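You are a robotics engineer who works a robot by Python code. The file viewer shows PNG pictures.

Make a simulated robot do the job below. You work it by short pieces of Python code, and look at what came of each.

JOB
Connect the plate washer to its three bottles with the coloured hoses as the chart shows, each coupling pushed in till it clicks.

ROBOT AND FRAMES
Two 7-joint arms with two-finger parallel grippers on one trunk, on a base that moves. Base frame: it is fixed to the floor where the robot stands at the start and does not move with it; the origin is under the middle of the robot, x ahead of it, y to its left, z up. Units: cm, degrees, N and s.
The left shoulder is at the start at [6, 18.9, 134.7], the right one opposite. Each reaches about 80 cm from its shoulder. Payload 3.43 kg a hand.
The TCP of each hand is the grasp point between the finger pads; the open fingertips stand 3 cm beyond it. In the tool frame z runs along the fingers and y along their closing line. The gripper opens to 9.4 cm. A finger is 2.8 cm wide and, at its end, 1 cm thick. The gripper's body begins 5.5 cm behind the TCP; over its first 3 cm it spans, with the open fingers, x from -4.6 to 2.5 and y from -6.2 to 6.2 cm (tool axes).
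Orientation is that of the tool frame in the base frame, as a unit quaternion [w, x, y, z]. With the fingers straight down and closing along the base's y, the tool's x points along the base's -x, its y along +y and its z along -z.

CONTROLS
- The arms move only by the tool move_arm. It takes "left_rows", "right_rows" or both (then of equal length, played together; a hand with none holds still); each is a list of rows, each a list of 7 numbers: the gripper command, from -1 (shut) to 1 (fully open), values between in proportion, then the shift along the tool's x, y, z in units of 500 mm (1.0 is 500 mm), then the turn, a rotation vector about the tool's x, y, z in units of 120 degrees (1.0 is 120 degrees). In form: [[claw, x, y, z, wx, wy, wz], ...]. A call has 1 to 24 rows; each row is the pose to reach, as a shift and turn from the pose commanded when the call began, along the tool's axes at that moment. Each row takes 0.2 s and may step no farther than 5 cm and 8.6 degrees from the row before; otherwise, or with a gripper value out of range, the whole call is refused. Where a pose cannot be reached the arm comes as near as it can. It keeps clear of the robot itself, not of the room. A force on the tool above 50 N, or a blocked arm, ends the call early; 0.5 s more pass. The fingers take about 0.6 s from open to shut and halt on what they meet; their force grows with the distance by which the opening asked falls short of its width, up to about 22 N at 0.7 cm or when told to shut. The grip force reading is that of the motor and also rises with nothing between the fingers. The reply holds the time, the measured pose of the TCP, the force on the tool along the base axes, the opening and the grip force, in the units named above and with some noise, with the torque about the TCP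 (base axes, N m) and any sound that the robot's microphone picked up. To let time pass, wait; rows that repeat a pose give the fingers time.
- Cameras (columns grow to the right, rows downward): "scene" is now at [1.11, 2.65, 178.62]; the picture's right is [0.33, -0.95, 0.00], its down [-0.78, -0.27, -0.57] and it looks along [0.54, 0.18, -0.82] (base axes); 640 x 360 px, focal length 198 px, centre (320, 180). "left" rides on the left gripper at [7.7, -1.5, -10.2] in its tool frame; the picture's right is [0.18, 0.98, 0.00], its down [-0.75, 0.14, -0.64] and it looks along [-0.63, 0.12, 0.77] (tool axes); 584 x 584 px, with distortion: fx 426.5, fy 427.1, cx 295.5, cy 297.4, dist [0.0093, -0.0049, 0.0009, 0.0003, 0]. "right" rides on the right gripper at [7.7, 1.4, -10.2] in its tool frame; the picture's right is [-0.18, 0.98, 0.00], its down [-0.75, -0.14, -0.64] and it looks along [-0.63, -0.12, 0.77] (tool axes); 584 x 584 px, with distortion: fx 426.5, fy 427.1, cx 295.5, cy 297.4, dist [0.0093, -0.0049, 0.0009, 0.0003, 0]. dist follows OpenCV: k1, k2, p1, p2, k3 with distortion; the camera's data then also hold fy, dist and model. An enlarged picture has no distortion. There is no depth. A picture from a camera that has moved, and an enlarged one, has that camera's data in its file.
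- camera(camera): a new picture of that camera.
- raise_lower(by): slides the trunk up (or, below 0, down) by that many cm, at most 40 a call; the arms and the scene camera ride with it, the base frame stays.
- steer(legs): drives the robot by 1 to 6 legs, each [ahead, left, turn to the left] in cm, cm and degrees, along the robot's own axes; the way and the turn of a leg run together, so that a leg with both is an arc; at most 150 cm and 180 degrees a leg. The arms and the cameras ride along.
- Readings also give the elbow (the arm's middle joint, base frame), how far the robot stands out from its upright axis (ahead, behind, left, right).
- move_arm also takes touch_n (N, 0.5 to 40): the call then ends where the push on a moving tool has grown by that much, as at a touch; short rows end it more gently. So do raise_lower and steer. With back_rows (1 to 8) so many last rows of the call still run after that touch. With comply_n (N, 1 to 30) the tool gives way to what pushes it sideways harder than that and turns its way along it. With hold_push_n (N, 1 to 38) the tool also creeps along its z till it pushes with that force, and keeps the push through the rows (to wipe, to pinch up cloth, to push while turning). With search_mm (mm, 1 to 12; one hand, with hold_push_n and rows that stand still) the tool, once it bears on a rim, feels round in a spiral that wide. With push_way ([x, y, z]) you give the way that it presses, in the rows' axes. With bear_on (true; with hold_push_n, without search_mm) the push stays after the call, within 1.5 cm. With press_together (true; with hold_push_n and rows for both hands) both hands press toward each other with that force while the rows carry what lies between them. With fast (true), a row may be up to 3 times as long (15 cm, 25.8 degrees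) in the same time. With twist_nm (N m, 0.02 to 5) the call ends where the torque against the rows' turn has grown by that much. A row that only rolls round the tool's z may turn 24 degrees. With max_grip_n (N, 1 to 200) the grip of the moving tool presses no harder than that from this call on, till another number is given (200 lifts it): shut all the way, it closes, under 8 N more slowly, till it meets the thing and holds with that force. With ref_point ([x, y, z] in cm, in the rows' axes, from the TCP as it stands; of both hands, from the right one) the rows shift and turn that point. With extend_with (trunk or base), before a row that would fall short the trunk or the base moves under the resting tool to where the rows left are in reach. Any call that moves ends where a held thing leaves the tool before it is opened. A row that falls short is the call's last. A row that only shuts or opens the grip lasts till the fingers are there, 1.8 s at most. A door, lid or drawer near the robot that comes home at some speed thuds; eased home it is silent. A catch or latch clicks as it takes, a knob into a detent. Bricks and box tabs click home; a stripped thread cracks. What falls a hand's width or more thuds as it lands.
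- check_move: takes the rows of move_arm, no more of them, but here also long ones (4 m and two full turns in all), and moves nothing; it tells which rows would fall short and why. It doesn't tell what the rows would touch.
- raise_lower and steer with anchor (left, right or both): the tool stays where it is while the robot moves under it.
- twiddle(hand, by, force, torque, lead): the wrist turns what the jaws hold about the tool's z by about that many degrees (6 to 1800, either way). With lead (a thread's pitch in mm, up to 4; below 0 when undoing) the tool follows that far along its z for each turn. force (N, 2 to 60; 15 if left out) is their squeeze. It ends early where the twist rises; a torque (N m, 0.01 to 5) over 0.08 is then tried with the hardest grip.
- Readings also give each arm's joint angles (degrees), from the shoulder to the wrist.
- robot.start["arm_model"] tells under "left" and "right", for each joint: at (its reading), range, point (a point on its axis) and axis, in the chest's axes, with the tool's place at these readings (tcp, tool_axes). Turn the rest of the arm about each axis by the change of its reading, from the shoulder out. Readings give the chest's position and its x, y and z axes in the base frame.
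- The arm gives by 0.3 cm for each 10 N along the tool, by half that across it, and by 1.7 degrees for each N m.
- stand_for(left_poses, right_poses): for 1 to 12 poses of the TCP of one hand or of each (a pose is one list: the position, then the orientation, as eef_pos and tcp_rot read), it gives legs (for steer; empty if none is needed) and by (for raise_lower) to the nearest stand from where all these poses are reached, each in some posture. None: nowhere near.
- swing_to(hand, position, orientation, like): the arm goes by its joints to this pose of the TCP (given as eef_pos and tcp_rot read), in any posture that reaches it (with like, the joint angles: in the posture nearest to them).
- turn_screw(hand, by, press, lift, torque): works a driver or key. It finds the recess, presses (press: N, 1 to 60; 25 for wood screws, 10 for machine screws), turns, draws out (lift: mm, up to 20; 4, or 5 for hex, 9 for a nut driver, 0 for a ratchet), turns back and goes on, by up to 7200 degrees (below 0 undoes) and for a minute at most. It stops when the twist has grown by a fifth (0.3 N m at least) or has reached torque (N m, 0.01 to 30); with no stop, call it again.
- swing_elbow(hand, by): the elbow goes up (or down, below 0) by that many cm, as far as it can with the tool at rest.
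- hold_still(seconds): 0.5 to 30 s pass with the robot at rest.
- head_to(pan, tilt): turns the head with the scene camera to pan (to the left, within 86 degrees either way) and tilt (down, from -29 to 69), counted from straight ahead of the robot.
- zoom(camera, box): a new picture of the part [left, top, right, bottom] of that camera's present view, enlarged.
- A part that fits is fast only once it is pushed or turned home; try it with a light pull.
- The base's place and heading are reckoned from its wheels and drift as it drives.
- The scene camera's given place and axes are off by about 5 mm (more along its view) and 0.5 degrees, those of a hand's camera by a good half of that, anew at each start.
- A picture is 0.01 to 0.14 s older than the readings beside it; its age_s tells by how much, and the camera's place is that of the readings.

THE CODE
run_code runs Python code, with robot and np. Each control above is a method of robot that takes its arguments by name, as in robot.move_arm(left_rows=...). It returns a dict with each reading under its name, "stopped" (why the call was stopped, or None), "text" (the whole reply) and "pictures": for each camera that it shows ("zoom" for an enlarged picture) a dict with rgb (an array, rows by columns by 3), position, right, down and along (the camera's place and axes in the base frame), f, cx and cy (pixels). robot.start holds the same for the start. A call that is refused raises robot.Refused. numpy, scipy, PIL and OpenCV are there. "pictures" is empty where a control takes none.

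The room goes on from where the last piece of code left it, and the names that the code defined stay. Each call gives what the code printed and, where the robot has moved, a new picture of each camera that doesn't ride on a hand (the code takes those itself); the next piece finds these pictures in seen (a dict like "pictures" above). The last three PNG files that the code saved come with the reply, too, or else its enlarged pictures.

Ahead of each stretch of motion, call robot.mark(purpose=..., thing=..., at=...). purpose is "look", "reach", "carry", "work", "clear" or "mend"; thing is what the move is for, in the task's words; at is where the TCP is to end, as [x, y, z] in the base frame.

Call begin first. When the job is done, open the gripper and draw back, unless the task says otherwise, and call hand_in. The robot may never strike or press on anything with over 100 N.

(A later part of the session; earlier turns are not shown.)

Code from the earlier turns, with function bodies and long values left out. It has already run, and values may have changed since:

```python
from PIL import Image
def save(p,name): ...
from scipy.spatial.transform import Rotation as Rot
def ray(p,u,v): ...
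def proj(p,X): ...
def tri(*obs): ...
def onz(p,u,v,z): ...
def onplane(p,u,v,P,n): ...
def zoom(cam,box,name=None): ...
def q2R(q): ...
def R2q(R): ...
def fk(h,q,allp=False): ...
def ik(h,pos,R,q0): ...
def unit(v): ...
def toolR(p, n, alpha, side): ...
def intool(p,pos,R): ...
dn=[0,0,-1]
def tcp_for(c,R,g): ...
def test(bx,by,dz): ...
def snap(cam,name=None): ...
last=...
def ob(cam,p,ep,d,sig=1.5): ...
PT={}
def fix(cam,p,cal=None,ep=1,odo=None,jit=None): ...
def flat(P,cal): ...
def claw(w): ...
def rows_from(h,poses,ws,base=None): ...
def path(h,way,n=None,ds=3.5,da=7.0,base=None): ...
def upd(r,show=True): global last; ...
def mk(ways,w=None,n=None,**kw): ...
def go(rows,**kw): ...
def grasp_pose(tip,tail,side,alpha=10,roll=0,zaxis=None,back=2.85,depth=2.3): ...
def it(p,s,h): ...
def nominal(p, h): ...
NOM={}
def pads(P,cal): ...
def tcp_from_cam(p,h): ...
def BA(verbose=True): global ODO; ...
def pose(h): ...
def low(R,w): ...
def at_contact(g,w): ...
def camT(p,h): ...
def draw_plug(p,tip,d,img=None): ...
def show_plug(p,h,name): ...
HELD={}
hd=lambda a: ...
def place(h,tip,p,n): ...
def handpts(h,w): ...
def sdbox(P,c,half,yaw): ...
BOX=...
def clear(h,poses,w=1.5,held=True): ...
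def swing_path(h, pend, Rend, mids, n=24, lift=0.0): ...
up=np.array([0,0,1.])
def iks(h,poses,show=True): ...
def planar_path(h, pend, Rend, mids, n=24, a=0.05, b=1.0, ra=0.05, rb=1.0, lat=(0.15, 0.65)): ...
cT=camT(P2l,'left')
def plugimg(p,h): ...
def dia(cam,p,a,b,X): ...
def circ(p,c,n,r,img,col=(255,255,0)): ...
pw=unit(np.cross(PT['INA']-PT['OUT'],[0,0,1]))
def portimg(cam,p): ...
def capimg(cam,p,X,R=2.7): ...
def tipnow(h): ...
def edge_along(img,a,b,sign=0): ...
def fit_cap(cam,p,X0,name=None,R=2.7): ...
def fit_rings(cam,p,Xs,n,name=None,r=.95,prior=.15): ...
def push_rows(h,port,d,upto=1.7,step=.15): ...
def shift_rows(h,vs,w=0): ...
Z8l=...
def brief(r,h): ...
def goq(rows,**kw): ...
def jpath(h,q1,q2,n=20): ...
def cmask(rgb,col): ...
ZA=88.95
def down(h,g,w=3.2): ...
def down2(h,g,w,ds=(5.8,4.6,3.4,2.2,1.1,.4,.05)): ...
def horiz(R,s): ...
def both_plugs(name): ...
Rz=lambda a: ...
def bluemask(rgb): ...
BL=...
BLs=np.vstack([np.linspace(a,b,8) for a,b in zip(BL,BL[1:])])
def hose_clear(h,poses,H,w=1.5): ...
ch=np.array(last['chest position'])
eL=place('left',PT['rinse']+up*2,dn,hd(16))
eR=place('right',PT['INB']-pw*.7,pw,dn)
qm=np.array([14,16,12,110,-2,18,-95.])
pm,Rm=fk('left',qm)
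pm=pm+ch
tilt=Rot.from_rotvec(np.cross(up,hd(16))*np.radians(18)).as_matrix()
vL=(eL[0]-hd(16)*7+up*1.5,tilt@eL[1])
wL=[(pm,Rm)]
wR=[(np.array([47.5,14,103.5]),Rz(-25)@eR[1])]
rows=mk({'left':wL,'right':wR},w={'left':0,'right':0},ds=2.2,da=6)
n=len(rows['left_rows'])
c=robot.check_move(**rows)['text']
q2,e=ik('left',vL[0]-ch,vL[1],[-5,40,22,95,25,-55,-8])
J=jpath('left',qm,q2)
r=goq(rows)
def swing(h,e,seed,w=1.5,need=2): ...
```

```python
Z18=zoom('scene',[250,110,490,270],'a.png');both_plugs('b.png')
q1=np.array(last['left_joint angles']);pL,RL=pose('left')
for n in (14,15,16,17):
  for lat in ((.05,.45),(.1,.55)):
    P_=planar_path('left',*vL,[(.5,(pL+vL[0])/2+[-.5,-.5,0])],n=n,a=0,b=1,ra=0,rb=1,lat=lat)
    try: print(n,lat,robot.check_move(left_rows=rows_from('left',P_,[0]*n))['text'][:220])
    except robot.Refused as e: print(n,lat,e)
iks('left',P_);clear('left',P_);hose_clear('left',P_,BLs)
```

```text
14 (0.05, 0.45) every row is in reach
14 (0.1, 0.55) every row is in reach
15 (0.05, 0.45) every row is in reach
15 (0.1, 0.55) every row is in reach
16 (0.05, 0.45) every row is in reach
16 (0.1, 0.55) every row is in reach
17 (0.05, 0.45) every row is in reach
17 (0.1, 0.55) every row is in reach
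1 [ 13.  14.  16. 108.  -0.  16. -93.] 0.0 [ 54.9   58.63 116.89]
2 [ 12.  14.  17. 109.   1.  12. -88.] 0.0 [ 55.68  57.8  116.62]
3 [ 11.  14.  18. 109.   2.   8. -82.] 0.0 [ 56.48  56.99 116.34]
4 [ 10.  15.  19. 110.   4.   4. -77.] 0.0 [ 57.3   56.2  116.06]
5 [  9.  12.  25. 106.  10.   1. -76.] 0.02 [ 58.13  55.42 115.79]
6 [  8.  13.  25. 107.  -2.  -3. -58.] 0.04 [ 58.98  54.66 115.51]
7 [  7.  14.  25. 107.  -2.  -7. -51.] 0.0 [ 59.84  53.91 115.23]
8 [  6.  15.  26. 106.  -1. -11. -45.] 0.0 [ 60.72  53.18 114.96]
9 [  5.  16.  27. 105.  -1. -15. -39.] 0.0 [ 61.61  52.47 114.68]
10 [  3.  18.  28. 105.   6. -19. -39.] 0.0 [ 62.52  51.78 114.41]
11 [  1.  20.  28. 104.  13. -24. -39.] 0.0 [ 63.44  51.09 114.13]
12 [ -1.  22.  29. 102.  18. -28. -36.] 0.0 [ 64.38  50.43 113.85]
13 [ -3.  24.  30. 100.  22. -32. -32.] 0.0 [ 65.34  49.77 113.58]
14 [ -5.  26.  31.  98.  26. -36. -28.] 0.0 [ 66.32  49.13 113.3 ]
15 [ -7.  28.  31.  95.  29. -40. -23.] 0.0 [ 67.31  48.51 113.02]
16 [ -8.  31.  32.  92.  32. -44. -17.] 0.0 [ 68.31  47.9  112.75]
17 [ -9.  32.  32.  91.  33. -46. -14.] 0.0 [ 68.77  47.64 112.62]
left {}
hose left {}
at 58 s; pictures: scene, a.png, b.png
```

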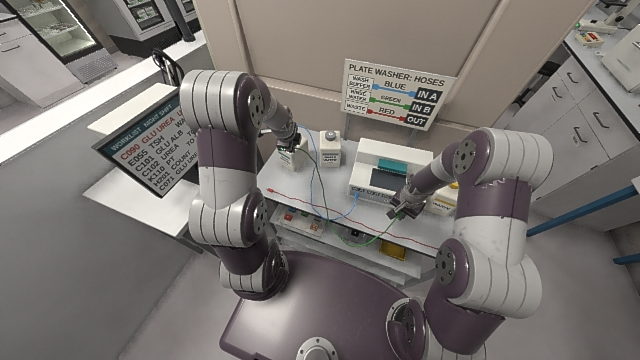

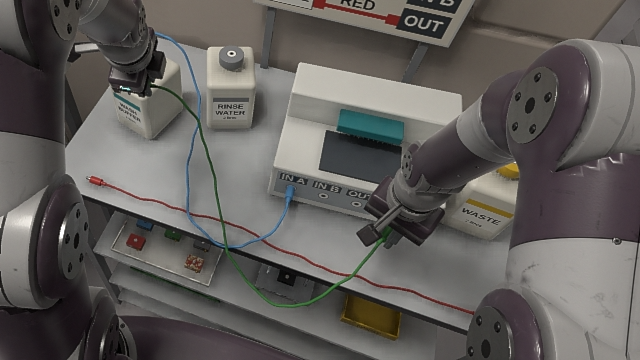

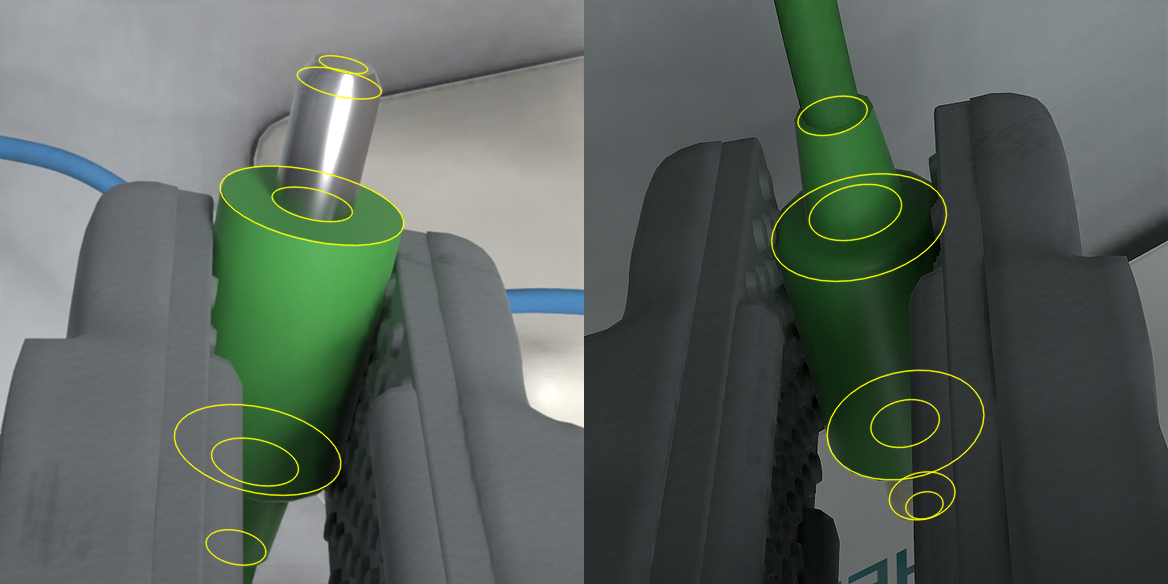

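```python
n=15
P_=planar_path('left',*vL,[(.5,(pL+vL[0])/2+[-.5,-.5,0])],n=n,a=0,b=1,ra=0,rb=1,lat=(.1,.55))
rows=dict(left_rows=rows_from('left',P_,[0]*n),right_rows=rows_from('right',path('right',[(np.array([50.3,21,100]),Rz(-8)@eR[1])],n=n),[0]*n))
c=robot.check_move(**rows)['text'];print(c)
if c.startswith('every'):
    goq(rows)
Z19=zoom('scene',[250,110,490,270],'a.png');both_plugs('b.png');P19r,_=snap('right');P19l,_=snap('left')
Image.fromarray(np.hstack([capimg('left',P19l,PT['rinse']),portimg('right',P19r)])).save('c.png')
```

```text
every row is in reach
Traceback (most recent call last):
  File "code52", line 6, in <module>
    goq(rows)
    ~~~^^^^^^
  File "code34", line 3, in goq
    r=robot.move_arm(**rows,**kw)
Refused: row 14 steps farther than a row can; nothing moved
at 58 s; pictures: scene
```

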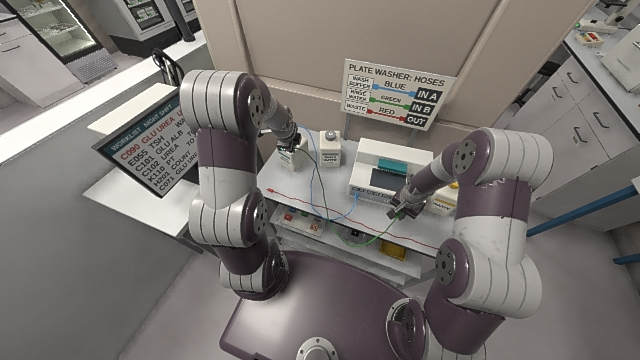

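```python
def steps(rows):
    for k,v in rows.items():
        a=np.diff(np.vstack([np.zeros(7),v]),axis=0);print(k,np.linalg.norm(a[:,1:4],axis=1).max()*50,np.linalg.norm(a[:,4:],axis=1).max()*120)
n=17
P_=planar_path('left',*vL,[(.5,(pL+vL[0])/2+[-.5,-.5,0])],n=n,a=0,b=1,ra=0,rb=1,lat=(.1,.55))
rows=dict(left_rows=rows_from('left',P_,[0]*n),right_rows=rows_from('right',path('right',[(np.array([50.3,21,100]),Rz(-8)@eR[1])],n=n),[0]*n))
steps(rows);c=robot.check_move(**rows)['text'];print(c)
if c.startswith('every'):
    goq(rows)
Z19=zoom('scene',[250,110,490,270],'a.png');both_plugs('b.png');P19r,_=snap('right');P19l,_=snap('left')
Image.fromarray(np.hstack([capimg('left',P19l,PT['rinse']),portimg('right',P19r)])).save('c.png')
```

```text
left_rows 1.2054046349735974 7.663380693704281
right_rows 0.5214831955374911 1.07325837780678
every row is in reach
61.6 None {'left_eef_pos': [68.84, 47.88, 112.69], 'left_ft_force': [-0.1, 0.3, -0.3], 'left_gripper_width': 1.45, 'left_gripper_force': 21.9, 'left_joint angles': [-8.8, 33.7, 28.3, 93.6, 32.7, -46.9, -14.0]} []
61.6 None {'right_eef_pos': [50.44, 21.08, 99.94], 'right_ft_force': [0.2, 0.1, -0.6], 'right_gripper_width': 1.48, 'right_gripper_force': 21.8, 'right_joint angles': [-15.7, 39.7, 15.8, 103.1, -4.6, 17.6, 26.1]} []
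at 62 s; pictures: scene, a.png, b.png, c.png
```

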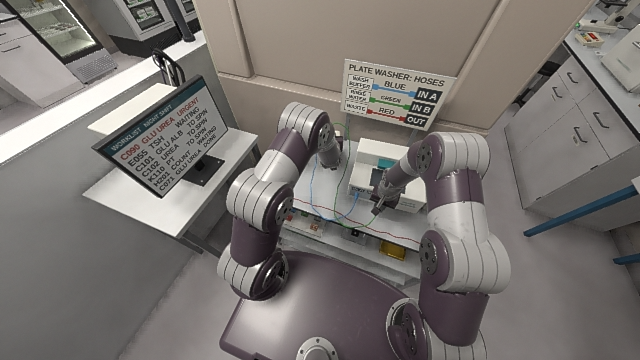

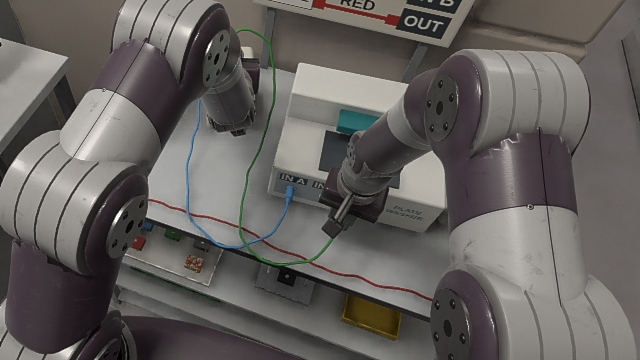

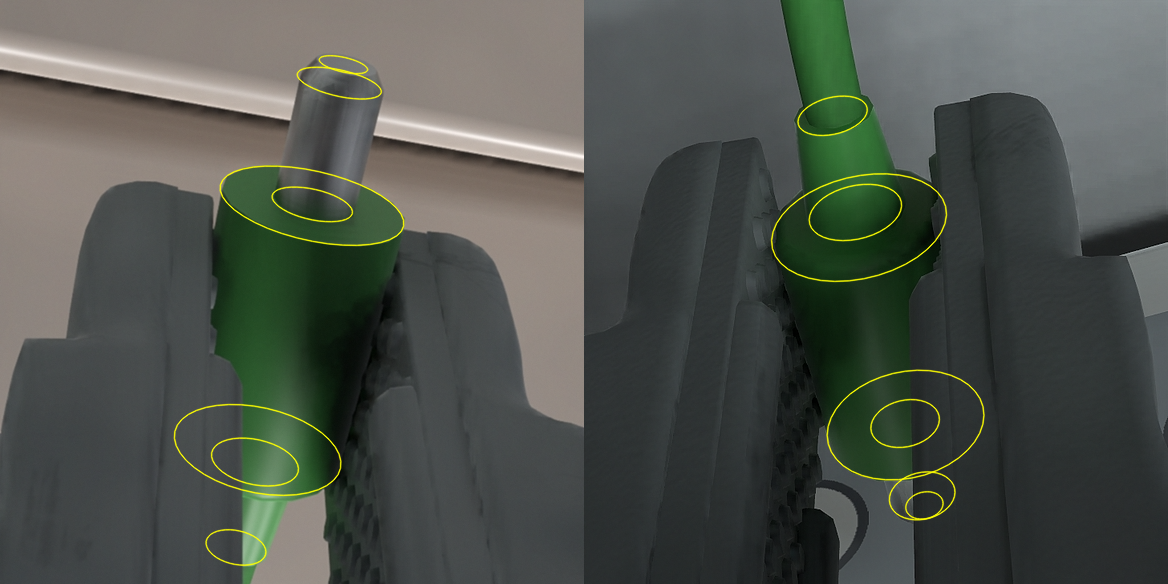

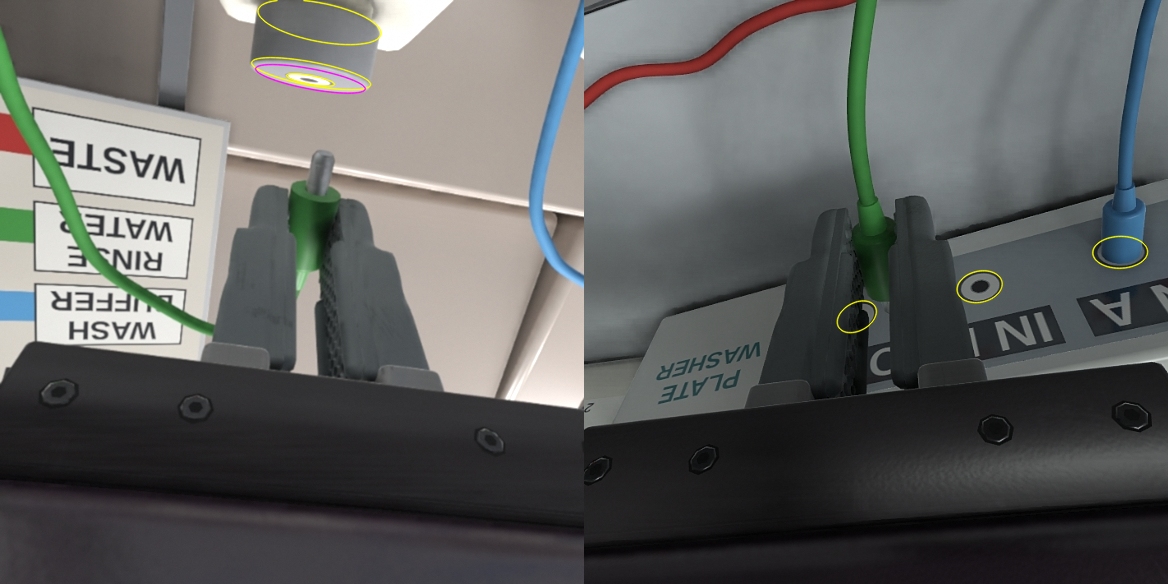

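```python
Z19l=zoom('left',[235,0,395,160]);print(fit_cap('left',Z19l,PT['rinse'])[0]-PT['rinse'],fit_rings('left',Z19l,[PT['rinse']],up))
eL=place('left',PT['rinse']+up*.8,dn,hd(16));eR=place('right',PT['INB']-pw*.7,pw,dn)
ways={'left':[(eL[0]+up*1.5-hd(16)*.8,eL[1]),eL],'right':[(eR[0]-pw*1.2+up*1.0+[0,-.4,0],eR[1]),eR]}
rows=mk(ways,w={'left':0,'right':0},ds=1.8,da=5)
for h in ways: clear(h,path(h,ways[h],ds=1.8,da=5))
hose_clear('left',path('left',ways['left']),BLs)
c=robot.check_move(**rows)['text'];print(c)
if c.startswith('every'):
    goq(rows)
    Z20l=zoom('left',[205,10,465,270]);Xc,sd=fit_cap('left',Z20l,PT['rinse'],'a.png');print(Xc-PT['rinse'],sd,'tip-cap',tipnow('left')[0]-Xc,tipnow('left')[1]*100)
    Z20r=zoom('right',[80,260,230,410]);t,rr_,sd=fit_rings('right',Z20r,[PT['OUT']],pw,'b.png',r=.94);print(t,rr_,sd,'tip-port',tipnow('right')[0]-PT['INB']-t,tipnow('right')[1]*100)
    b=zoom('right',[215,190,375,350]);im=plugimg(b,'right');circ(fix('right',b),PT['INB']+t,pw,1.1,im,(255,0,255))
    Image.fromarray(np.hstack([plugimg(zoom('left',[230,135,390,295]),'left'),im])).save('c.png')
```

```text
[-0.13 -0.08  0.  ] (array([-0.03, -0.06,  0.01]), np.float64(0.9569957447245441), np.float64(0.0077188987521004115))
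left {('plug', 'rinsecap'): (0.7, 5), ('finger', 'rinsecap'): (2.2, 5)}
right {('plug', 'washer'): (0.4, 4), ('finger', 'washer'): (1.9, 4), ('body', 'washer'): (2.0, 4)}
hose left {'body': (3.4, 4)}
every row is in reach
63.2 None {'left_eef_pos': [75.84, 49.72, 109.84], 'left_ft_force': [0.2, -0.1, 0.4], 'left_gripper_width': 1.45, 'left_gripper_force': 21.9, 'left_joint angles': [-5.9, 54.1, 27.3, 72.4, 25.1, -62.0, -10.5]} []
63.2 None {'right_eef_pos': [53.32, 24.09, 95.87], 'right_ft_force': [-0.3, 0.0, 0.5], 'right_gripper_width': 1.48, 'right_gripper_force': 22.2, 'right_joint angles': [-18.7, 49.8, 14.5, 92.6, -3.7, 18.7, 20.1]} []
[-0.03 -0.13  0.  ] 0.011883971756625127 tip-cap [ 0.24 -0.01  0.73] [   0.13   -0.59 -100.  ]
[ 0.03 -0.06  0.02] 0.9354231345846498 0.0021773228817725254 tip-port [-0.84 -0.   -0.02] [99.95  3.17  0.26]
at 63 s; pictures: scene, a.png, b.png, c.png
```

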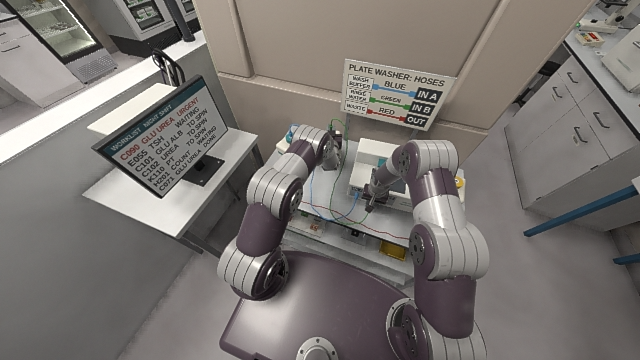

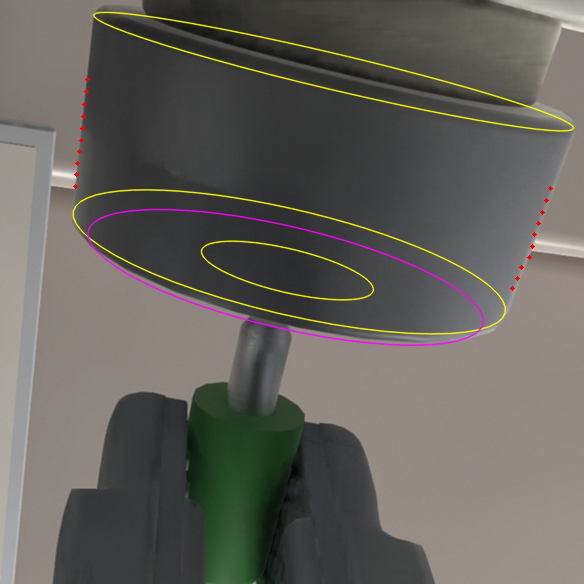

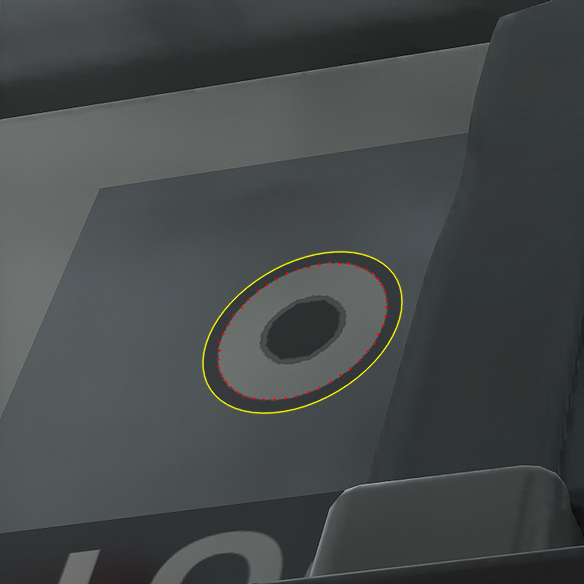

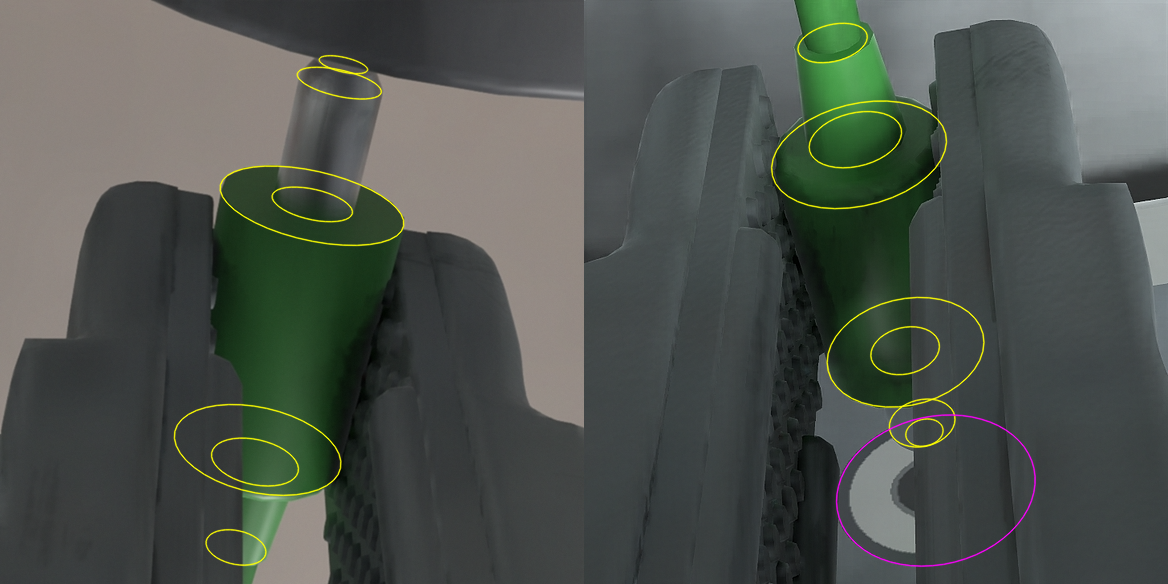

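```python
def plug_in(h,port,d,what,pull=.75,upto=1.7):
    robot.mark(purpose='work',thing=what,at=[float(a) for a in pose(h)[0]+port+d*1.2-tipnow(h)[0]])
    r=goq(push_rows(h,port,d,upto=upto),touch_n=15)
    dep=(tipnow(h)[0]-port)@d;print('depth',dep)
    if 'snap' not in r['text'] or r['stopped']: print(r['text']);return False
    p0=np.array(r[h+'_eef_pos'])
    robot.mark(purpose='work',thing='light pull: '+what,at=[float(a) for a in p0])
    r=goq(shift_rows(h,[-d*s for s in(.35,.6,pull,pull,pull)]))
    F=np.array(r[h+'_mean force'])@d;mv=(np.array(r[h+'_eef_pos'])-p0)@d;print('pull',F,'moved',mv)
    if F>2.5 and mv>-.2:
        robot.mark(purpose='clear',thing=what,at=[float(a) for a in p0])
        p,R=pose(h);goq({h+'_rows':rows_from(h,[(p+d*.2,R)]*2,[3.4,3.4])});return True
    return False
okB=plug_in('right',PT['INB']+t-up*.05,pw,'green coupling into IN B')
Image.fromarray(plugimg(zoom('right',[215,190,375,350]),'right')).save('a.png')
Z21l=zoom('left',[205,10,465,270]);Xc,sd=fit_cap('left',Z21l,PT['rinse']);print(Xc-PT['rinse'],sd,'tip-cap',tipnow('left')[0]-Xc)
```

```text
66.5 None {'right_eef_pos': [55.44, 24.14, 96.03], 'right_ft_force': [-10.1, 1.4, 0.9], 'right_gripper_width': 1.48, 'right_gripper_force': 22.6, 'right_joint angles': [-17.6, 53.5, 12.3, 87.0, -2.3, 23.6, 17.6]} ['heard: snap']
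depth 1.1804705396699429
67.5 None {'right_eef_pos': [55.4, 24.13, 96.0], 'right_ft_force': [4.9, 1.4, -3.2], 'right_mean force': [4.06, 1.64, -4.2], 'right_gripper_width': 1.48, 'right_gripper_force': 22.2, 'right_joint angles': [-17.8, 52.3, 13.0, 88.5, -2.8, 21.6, 18.3]} []
pull 4.1131412647735175 moved -0.04031531201189275
68.8 None {'right_eef_pos': [55.36, 24.04, 96.01], 'right_ft_force': [-0.8, -0.6, -0.6], 'right_gripper_width': 3.36, 'right_gripper_force': 0.1, 'right_joint angles': [-17.7, 52.4, 12.9, 88.2, -2.7, 22.0, 18.2]} []
[-0.01 -0.14  0.  ] 0.013456043967859712 tip-cap [0.22 0.   0.75]
at 69 s; pictures: scene, a.png
```

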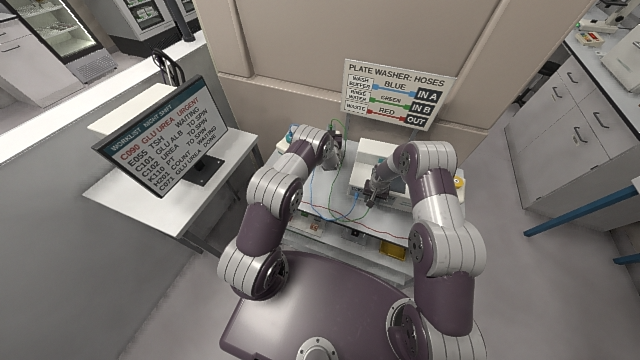

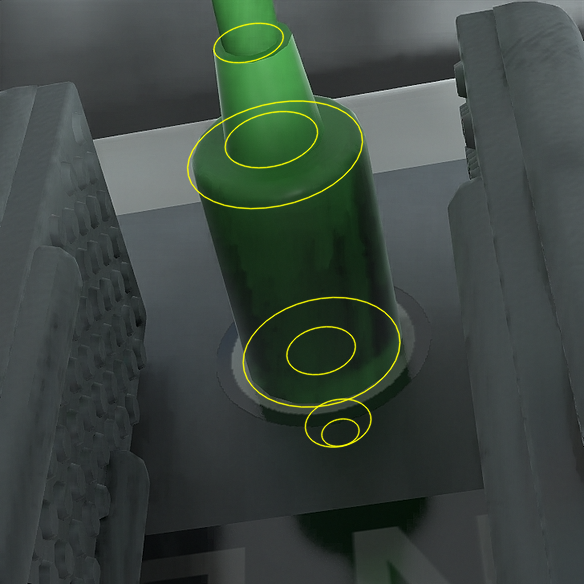

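```python
okR=plug_in('left',Xc+[.02,.04,0],-up,'green coupling into the RINSE WATER bottle')
Z22=zoom('scene',[250,110,490,270],'a.png');Z22b=zoom('scene',[295,180,405,242],'b.png');P22r,_=snap('right');P22l,_=snap('left')
Image.fromarray(np.hstack([P22l['rgb'],P22r['rgb']])).save('c.png')
```

```text
71.6 stopped in row 11 (left hand): the force on the tool changed by as much as was asked; the commanded pose now lies on the row's line, as far along as the tool got {'left_eef_pos': [75.74, 49.58, 109.16], 'left_ft_force': [0.7, 1.1, 3.1], 'left_gripper_width': 1.45, 'left_gripper_force': 21.4, 'left_joint angles': [-5.9, 55.8, 27.6, 71.2, 25.0, -63.4, -10.0]} []
depth 0.15274031425035162
time: 71.6
left_eef_pos: [75.74, 49.58, 109.16]
left_tcp_rot: [0.679, -0.105, 0.72, 0.094]
left_ft_force: [0.7, 1.1, 3.1]
left_torque: [0.05, -0.09, 0.03]
left_gripper_width: 1.45
left_gripper_force: 21.4
left_joint angles: [-5.9, 55.8, 27.6, 71.2, 25.0, -63.4, -10.0]
left_elbow: [40.91, 45.74, 133.51]
right_eef_pos: [55.38, 24.03, 96.01]
right_tcp_rot: [0.039, -0.017, 0.999, 0.003]
right_ft_force: [0.2, 0.3, 0.4]
right_torque: [0.02, 0.0, -0.01]
right_gripper_width: 3.36
right_gripper_force: 0.1
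right_joint angles: [-17.7, 52.5, 12.8, 88.1, -2.7, 22.1, 18.1]
right_elbow: [38.98, 19.21, 139.2]
left joints allow a turn about the tool's z of: [160.0, -180.0]
trunk travel left (down, up): [-83.3, 15.7]
robot x, y, heading: [5.82, 29.55, -0.2]
stands out: [73.1, 24.0, 26.1, 27.1]
chest position: [6.17, 29.74, 125.88]
chest axes: [[1.0, -0.002, -0.0022], [0.002, 1.0, -0.0004], [0.0022, 0.0004, 1.0]]
head pan, tilt: [19.0, 55.2]
stopped in row 11 (left hand): the force on the tool changed by as much as was asked; the commanded pose now lies on the row's line, as far along as the tool got
at 72 s; pictures: scene, a.png, b.png, c.png
```

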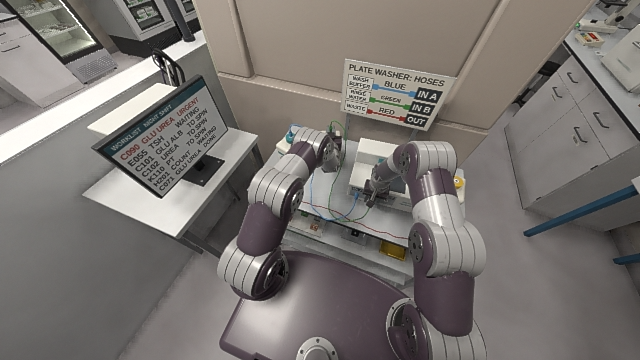

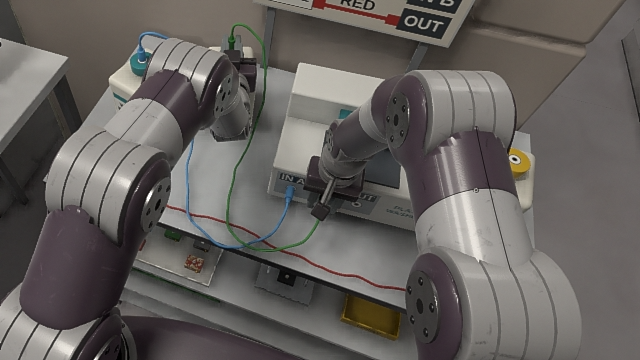

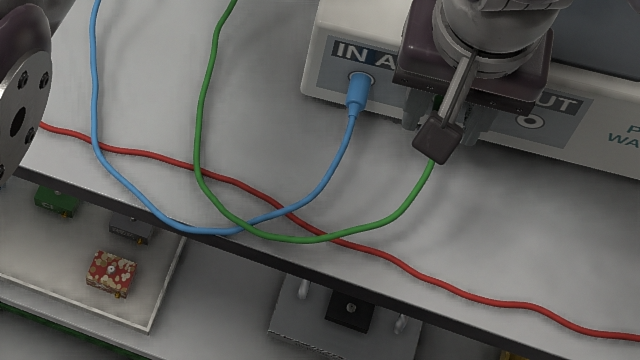

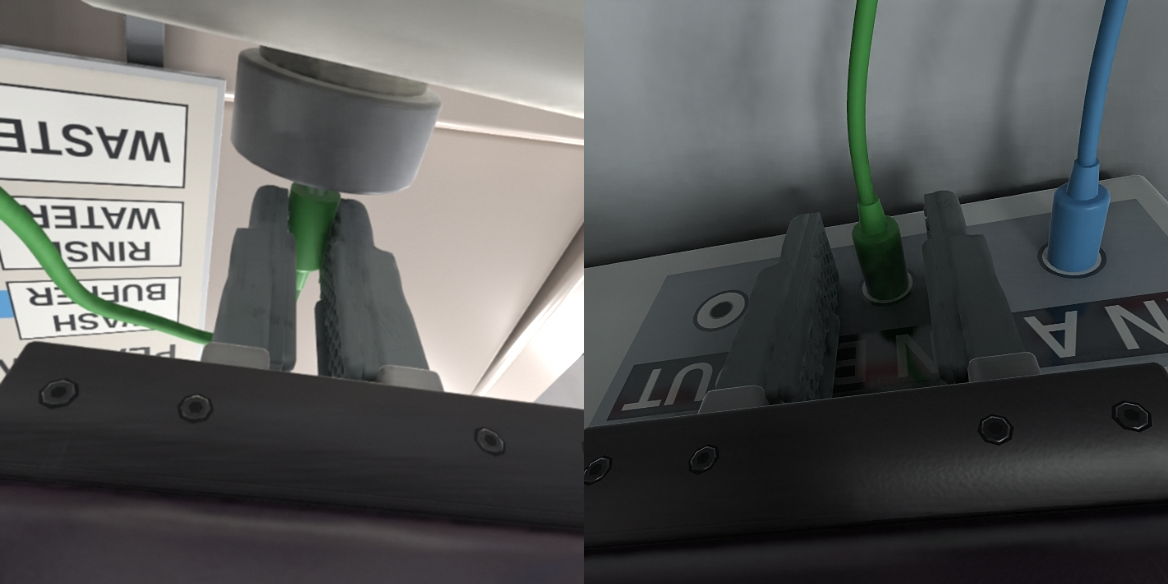

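```python
Z23l=zoom('left',[215,20,455,260]);Xc,sd=fit_cap('left',Z23l,PT['rinse'],'a.png');e=tipnow('left')[0]-Xc;print(Xc-PT['rinse'],sd,'tip-cap',e,e@hd(16),e@hd(106))
a=zoom('left',[230,135,390,295]);Image.fromarray(np.hstack([plugimg(a,'left'),a['rgb']])).save('b.png')
Z23s=zoom('scene',[320,114,356,140]);q=fix('scene',Z23s);im=capimg('scene',Z23s,Xc);draw_plug(q,*tipnow('left'),im);Image.fromarray(np.vstack([im,Z23s['rgb']])).save('c.png')
print('blue case: cap offset',fit_cap('left',Z8l,PT['wash'])[0]-PT['wash'])
```

```text
[-0.03 -0.06  0.  ] 0.009937327824292444 tip-cap [ 0.12  0.08 -0.15] 0.14027287420191284 0.04232281495230508
blue case: cap offset [-0.09  0.01  0.  ]
at 72 s; pictures: a.png, b.png, c.png
```

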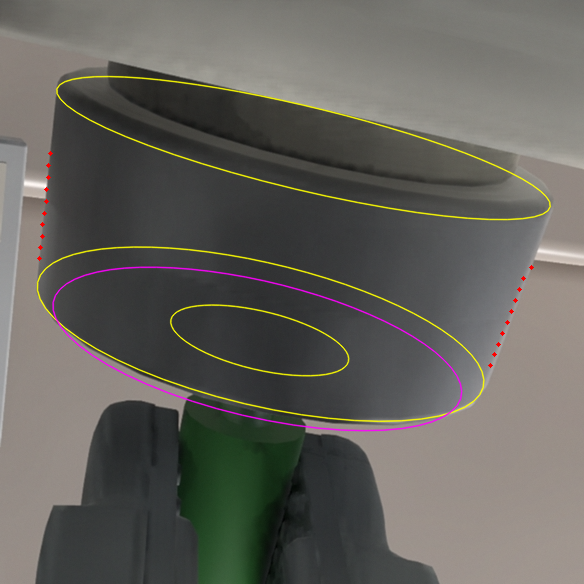

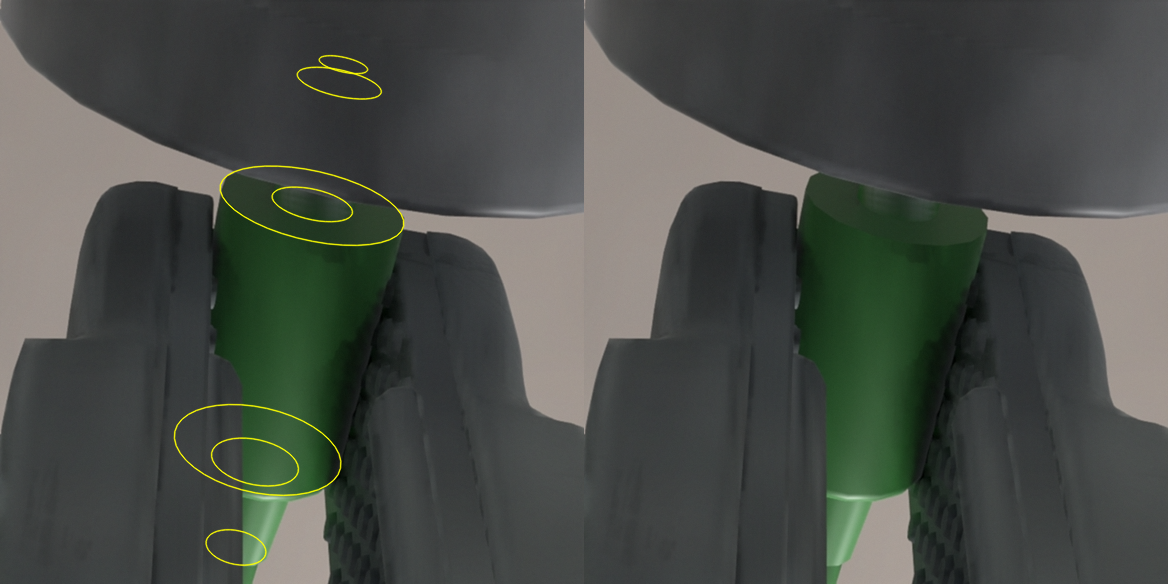

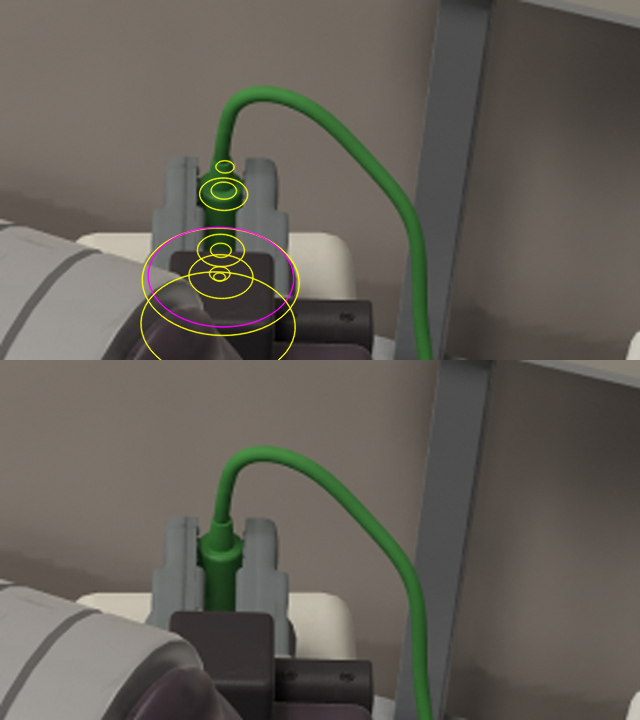

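```python
p,R=pose('left');corr=-hd(16)*.19-hd(106)*.05
vs=[up*.3,up*.35+corr,up*.2+corr]+[corr-up*s for s in np.arange(0.05,1.6,.15)]
robot.mark(purpose='work',thing='green coupling into the RINSE WATER bottle',at=[float(a) for a in p+corr-up*1.15])
r=goq(shift_rows('left',vs),touch_n=14)
print(r['left_torque'],'tip-cap',tipnow('left')[0]-Xc)
Z24l=zoom('left',[195,40,475,320]);X2,sd=fit_cap('left',Z24l,Xc,'a.png');e=tipnow('left')[0]-X2;print(sd,e,e@hd(16),e@hd(106))
```

```text
74.6 None {'left_eef_pos': [75.52, 49.54, 107.85], 'left_ft_force': [-2.1, 0.8, 11.3], 'left_gripper_width': 1.45, 'left_gripper_force': 22.2, 'left_joint angles': [-6.0, 57.6, 27.9, 70.0, 24.7, -64.1, -9.8]} ['heard: snap']
[0.08, -0.13, 0.05] tip-cap [-0.09 -0.09 -1.33]
0.010988732683290498 [-0.15 -0.07 -1.33] -0.15981450798123717 -0.02549271143959666
at 75 s; pictures: scene, a.png
```

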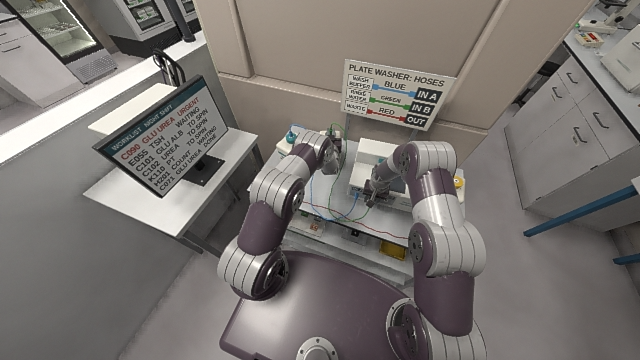

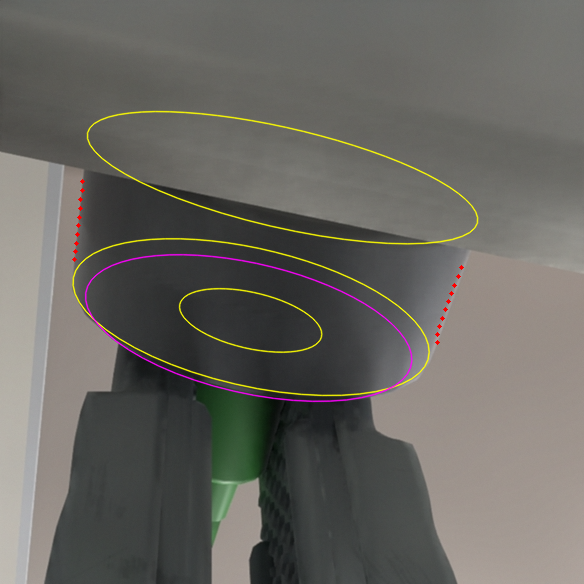

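```python
def pull_release(h,d,what,pull):
    p0=np.array(last[h+'_eef_pos'])
    robot.mark(purpose='work',thing='light pull: '+what,at=[float(a) for a in p0])
    r=goq(shift_rows(h,[-d*s for s in(pull*.45,pull*.8,pull,pull,pull)]))
    F=np.array(r[h+'_mean force'])@d;mv=(np.array(r[h+'_eef_pos'])-p0)@d;print('pull',F,'moved',mv)
    if F>2.5 and mv>-.25:
        robot.mark(purpose='clear',thing=what,at=[float(a) for a in p0])
        p,R=pose(h);goq({h+'_rows':rows_from(h,[(p+d*.2,R)]*2,[3.4,3.4])});return True
    return False
print(pull_release('left',-up,'green coupling at RINSE WATER',.92))
Z25=zoom('scene',[250,110,490,270],'a.png');P25l,_=snap('left','b.png');Z25b=zoom('scene',[295,110,405,215],'c.png')
```

```text
75.8 None {'left_eef_pos': [75.46, 49.49, 108.02], 'left_ft_force': [-0.1, -0.3, -9.3], 'left_mean force': [-0.35, -0.83, -8.27], 'left_gripper_width': 1.45, 'left_gripper_force': 21.4, 'left_joint angles': [-6.0, 56.1, 28.1, 71.3, 24.8, -63.0, -9.9]} []
pull 8.27 moved -0.1700000000000017
77.0 None {'left_eef_pos': [75.52, 49.43, 108.11], 'left_ft_force': [0.0, -0.7, 0.0], 'left_gripper_width': 3.37, 'left_gripper_force': 0.0, 'left_joint angles': [-6.0, 56.4, 28.0, 71.0, 24.7, -63.3, -9.9]} []
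True
at 77 s; pictures: scene, a.png, b.png, c.png
```

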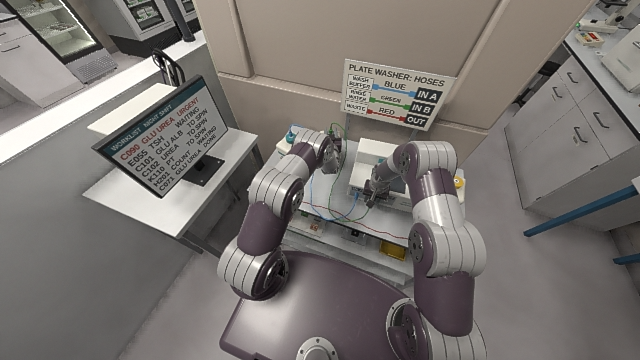

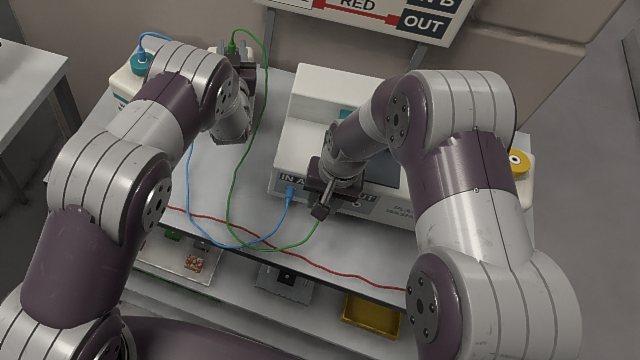

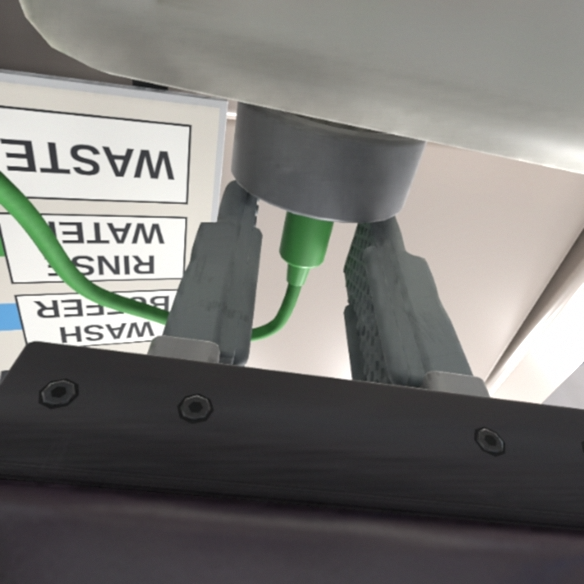

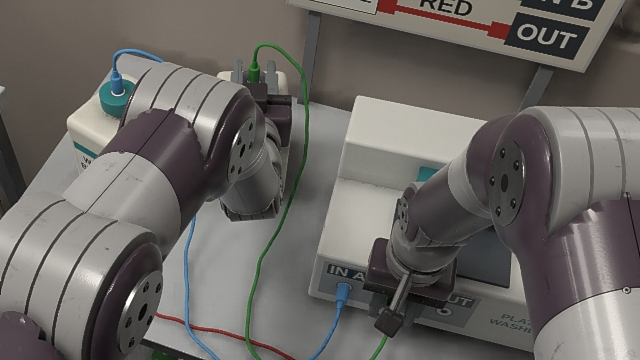

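```python
GN=np.array([[77.5,50,106],[77.5,50,111],[78,47,114],[78,42,108],[74,41,99],[66,41.5,93],[58,43,89.5],[48,41,89],[44,33,90],[48,25,92.5],[53.5,24.2,93.8],[57,24.2,93.8]])
GNs=np.vstack([np.linspace(a,b,8) for a,b in zip(GN,GN[1:])])
gl=at_contact(grasp_pose(PT['Lred_tip'],PT['Lred_tail'],-1,alpha=5,back=2.92),3.0);gr=at_contact(grasp_pose(PT['Rred_tip'],PT['Rred_tail'],1,alpha=3,back=2.88),3.0)
preL=(gl[0]-gl[1][:,2]*4,gl[1]);preR=(gr[0]-gr[1][:,2]*4,gr[1])
pL,RL=pose('left');pR,RR=pose('right');ch=np.array(last['chest position'])
qm=np.array([1,18,24,108,8,-28,5.]);pm,Rm=fk('left',qm);pm=pm+ch;print(pm)
wL=[(pL-RL[:,2]*3+up*1.2,RL),(pm,Rm)]
wR=[(pR+up*3.5-pw*1,RR),(np.array([49.5,16,101]),Rz(20)@RR),(preR[0]+[0,2,2.5],preR[1]),preR]
rows=mk({'left':wL,'right':wR},w={'left':3.4,'right':3.4},ds=3.8,da=7.3);n=len(rows['left_rows']);steps(rows)
c=robot.check_move(**rows)['text'];print(n,c)
PL_=path('left',wL,n=n,ds=3.8,da=7.3)
clear('left',PL_,3.4,False);hose_clear('left',PL_,BLs,3.4);hose_clear('left',PL_,GNs[20:],3.4);clear('right',path('right',wR,n=n,ds=3.8,da=7.3),3.4,False)
q2,e=ik('left',preL[0]-ch,preL[1],[30,46,16,92,-10,22,65]);print(q2,e)
J=jpath('left',qm,q2);clear('left',J,3.4,False);hose_clear('left',J,BLs,3.4);print(np.array([p for p,R in J[1::3]]))
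```

```text
[ 64.04  50.65 118.16]
left_rows 1.4175113917668039 2.610607241929698
right_rows 4.039191758897635 7.070129104986583
15 every row is in reach
left {('finger', 'rinsecap'): (0.6, 0)}
hose left {'finger': (5.2, 0), 'body': (3.0, 0)}
hose left {'finger': (2.5, 1), 'body': (5.7, 0), 'cam': (4.0, 0)}
right {('finger', 'washer'): (0.5, 0)}
[ 28.71  48.96  18.52  91.42 -13.03  19.04  71.08] 0.0018131177948356632
left {('finger', 'wash'): (2.0, 12)}
hose left {'finger': (4.1, 7)}
[[ 63.89  51.69 116.71]
 [ 62.94  54.9  112.43]
 [ 61.25  58.17 108.33]
 [ 58.86  61.39 104.5 ]
 [ 55.82  64.47 100.98]
 [ 52.2   67.32  97.83]
 [ 48.11  69.86  95.09]]
at 77 s; pictures: scene
```

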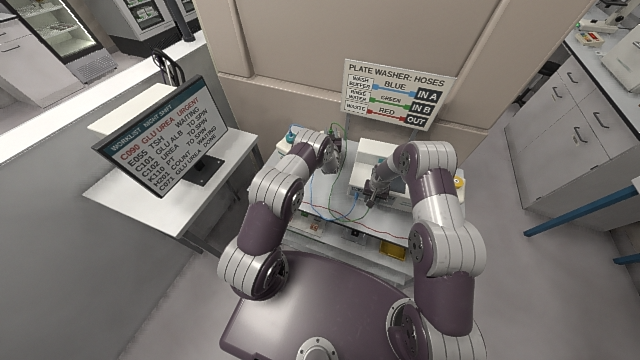

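```python
qm=np.array([4,19,27,114,4,-26,12.]);pm,Rm=fk('left',qm);pm=pm+ch;print(pm)
wL=[(pL-RL[:,2]*3+up*1.2,RL),(pm,Rm)]
rows=mk({'left':wL,'right':wR},w={'left':3.4,'right':3.4},ds=3.8,da=7.3);n=len(rows['left_rows']);steps(rows)
PL_=path('left',wL,n=n,ds=3.8,da=7.3);hose_clear('left',PL_,BLs,3.4);hose_clear('left',PL_,GNs[20:],3.4)
c=robot.check_move(**rows)['text'];print(n,c)
if c.startswith('every'):
    robot.mark(purpose='reach',thing='both couplings of the red hose',at=[float(a) for a in gr[0]])
    r=goq(rows)
    if r['stopped'] is None:
        robot.mark(purpose='reach',thing='left coupling of the red hose',at=[float(a) for a in gl[0]])
        try: swing('left',preL,q2,3.4)
        except robot.Refused as e: print(e)
Z26=zoom('scene',[250,110,490,270],'a.png')
Z26l=zoom('left',[215,115,375,275]);Z26r=zoom('right',[195,95,355,255]);ims=[]
for h,p,k in(('left',Z26l,'Lred'),('right',Z26r,'Rred')):
    q=fix(h,p);ims.append(draw_plug(q,PT[k+'_tip'],unit(PT[k+'_tip']-PT[k+'_tail'])));print(proj(q,PT[k+'_tip']),proj(q,PT[k+'_tail']))
Image.fromarray(np.hstack(ims)).save('b.png')
```

```text
[ 58.22  52.26 111.25]
left_rows 1.8077774979000323 3.4333739565157746
right_rows 4.039191758897635 7.070129104986583
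hose left {'finger': (4.4, 5), 'body': (3.3, 0)}
hose left {'finger': (2.6, 1), 'body': (6.0, 0), 'cam': (4.2, 0)}
15 every row is in reach
81.1 None {'left_eef_pos': [57.98, 52.35, 111.2], 'left_ft_force': [0.3, -0.7, 0.1], 'left_gripper_width': 3.37, 'left_gripper_force': 0.1, 'left_joint angles': [4.0, 15.7, 31.9, 111.5, 4.9, -25.3, 11.2]} []
81.1 None {'right_eef_pos': [44.82, -7.72, 95.11], 'right_ft_force': [0.1, 1.2, 0.0], 'right_gripper_width': 3.36, 'right_gripper_force': 0.0, 'right_joint angles': [27.9, 44.2, 21.0, 100.2, -11.2, 13.7, -104.6]} []
min clearance 3.9832178463327352 [ 28.75  48.85  18.55  91.53 -13.07  18.99  71.08]
hose left {}
82.7 None {'left_eef_pos': [47.96, 69.86, 94.98], 'left_ft_force': [0.1, 0.2, 0.4], 'left_gripper_width': 3.37, 'left_gripper_force': 0.1, 'left_joint angles': [28.9, 47.0, 21.6, 90.1, -12.4, 19.1, 70.3]} []
[256.45 476.56] [332.9  107.29]
[321.39 112.51] [400.99 521.17]
at 83 s; pictures: scene, a.png, b.png
```

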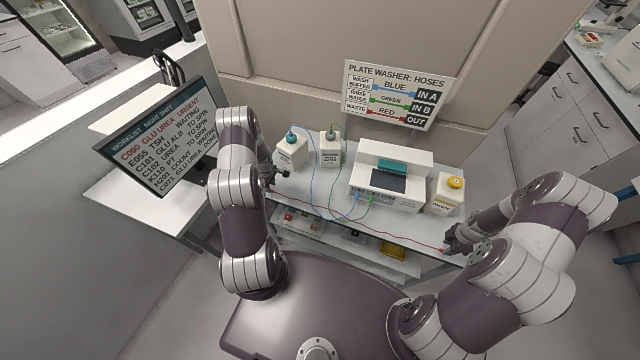

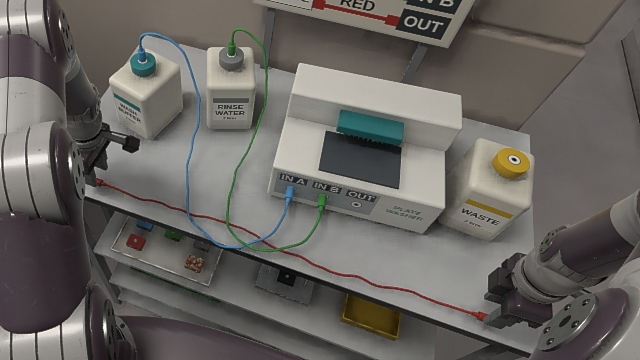

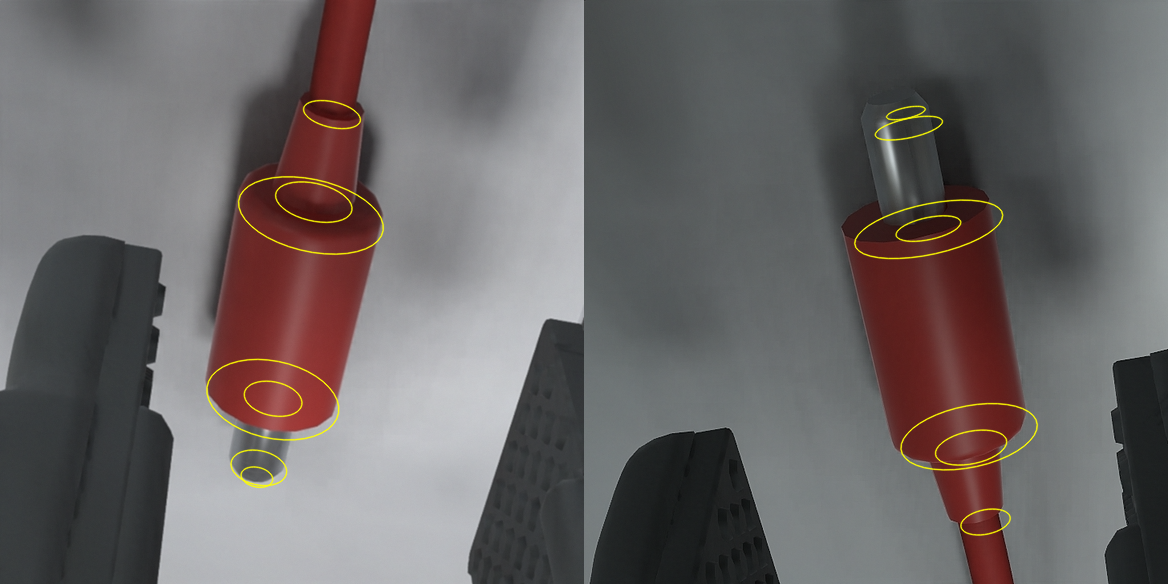

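```python
l=fix('left',Z26l);r_=fix('right',Z26r)
tL=onz(l,332.5,104,ZA);dL=unit(onz(l,273,390,ZA)-tL);tipL=tL+4.82*dL
fR=onz(r_,917-584,214,ZA);dR=unit(fR-onz(r_,976-584,511,ZA));tipR=fR+1.2*dR
print(tipL,dL,tipR,dR)
gl=at_contact(grasp_pose(tipL,tipL-dL,-1,alpha=5,back=2.92),3.0);gr=at_contact(grasp_pose(tipR,tipR-dR,1,alpha=3,back=2.88),3.0);print(gl[0],gr[0])
robot.mark(purpose='reach',thing='both couplings of the red hose',at=[float(a) for a in gr[0]])
goq(dict(left_rows=down2('left',gl,3.4,(3.2,2,1,.4,.06)),right_rows=down2('right',gr,3.4,(3.2,2,1,.45,.15))))
print(pose('left')[0]-gl[0],pose('right')[0]-gr[0])
Z27l=zoom('left',[210,130,410,330]);Z27r=zoom('right',[195,130,395,330]);Image.fromarray(np.hstack([Z27l['rgb'],Z27r['rgb']])).save('a.png')
```

```text
[48.28 73.23 88.95] [0.04 1.   0.  ] [ 44.64 -10.96  88.95] [-0.05 -1.    0.  ]
[48.14 70.12 91.11] [44.77 -7.97 91.07]
84.3 None {'left_eef_pos': [48.29, 70.2, 91.24], 'left_ft_force': [-0.6, -0.7, -0.2], 'left_gripper_width': 3.37, 'left_gripper_force': 0.1, 'left_joint angles': [28.9, 53.2, 22.5, 85.0, -14.7, 17.2, 72.7]} []
84.3 None {'right_eef_pos': [44.79, -7.79, 91.2], 'right_ft_force': [0.2, 0.0, 0.3], 'right_gripper_width': 3.36, 'right_gripper_force': 0.0, 'right_joint angles': [28.0, 48.7, 25.6, 93.8, -15.8, 10.9, -100.0]} []
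[ 0.14 -0.11  0.07] [0.04 0.08 0.21]
at 84 s; pictures: scene, a.png
```

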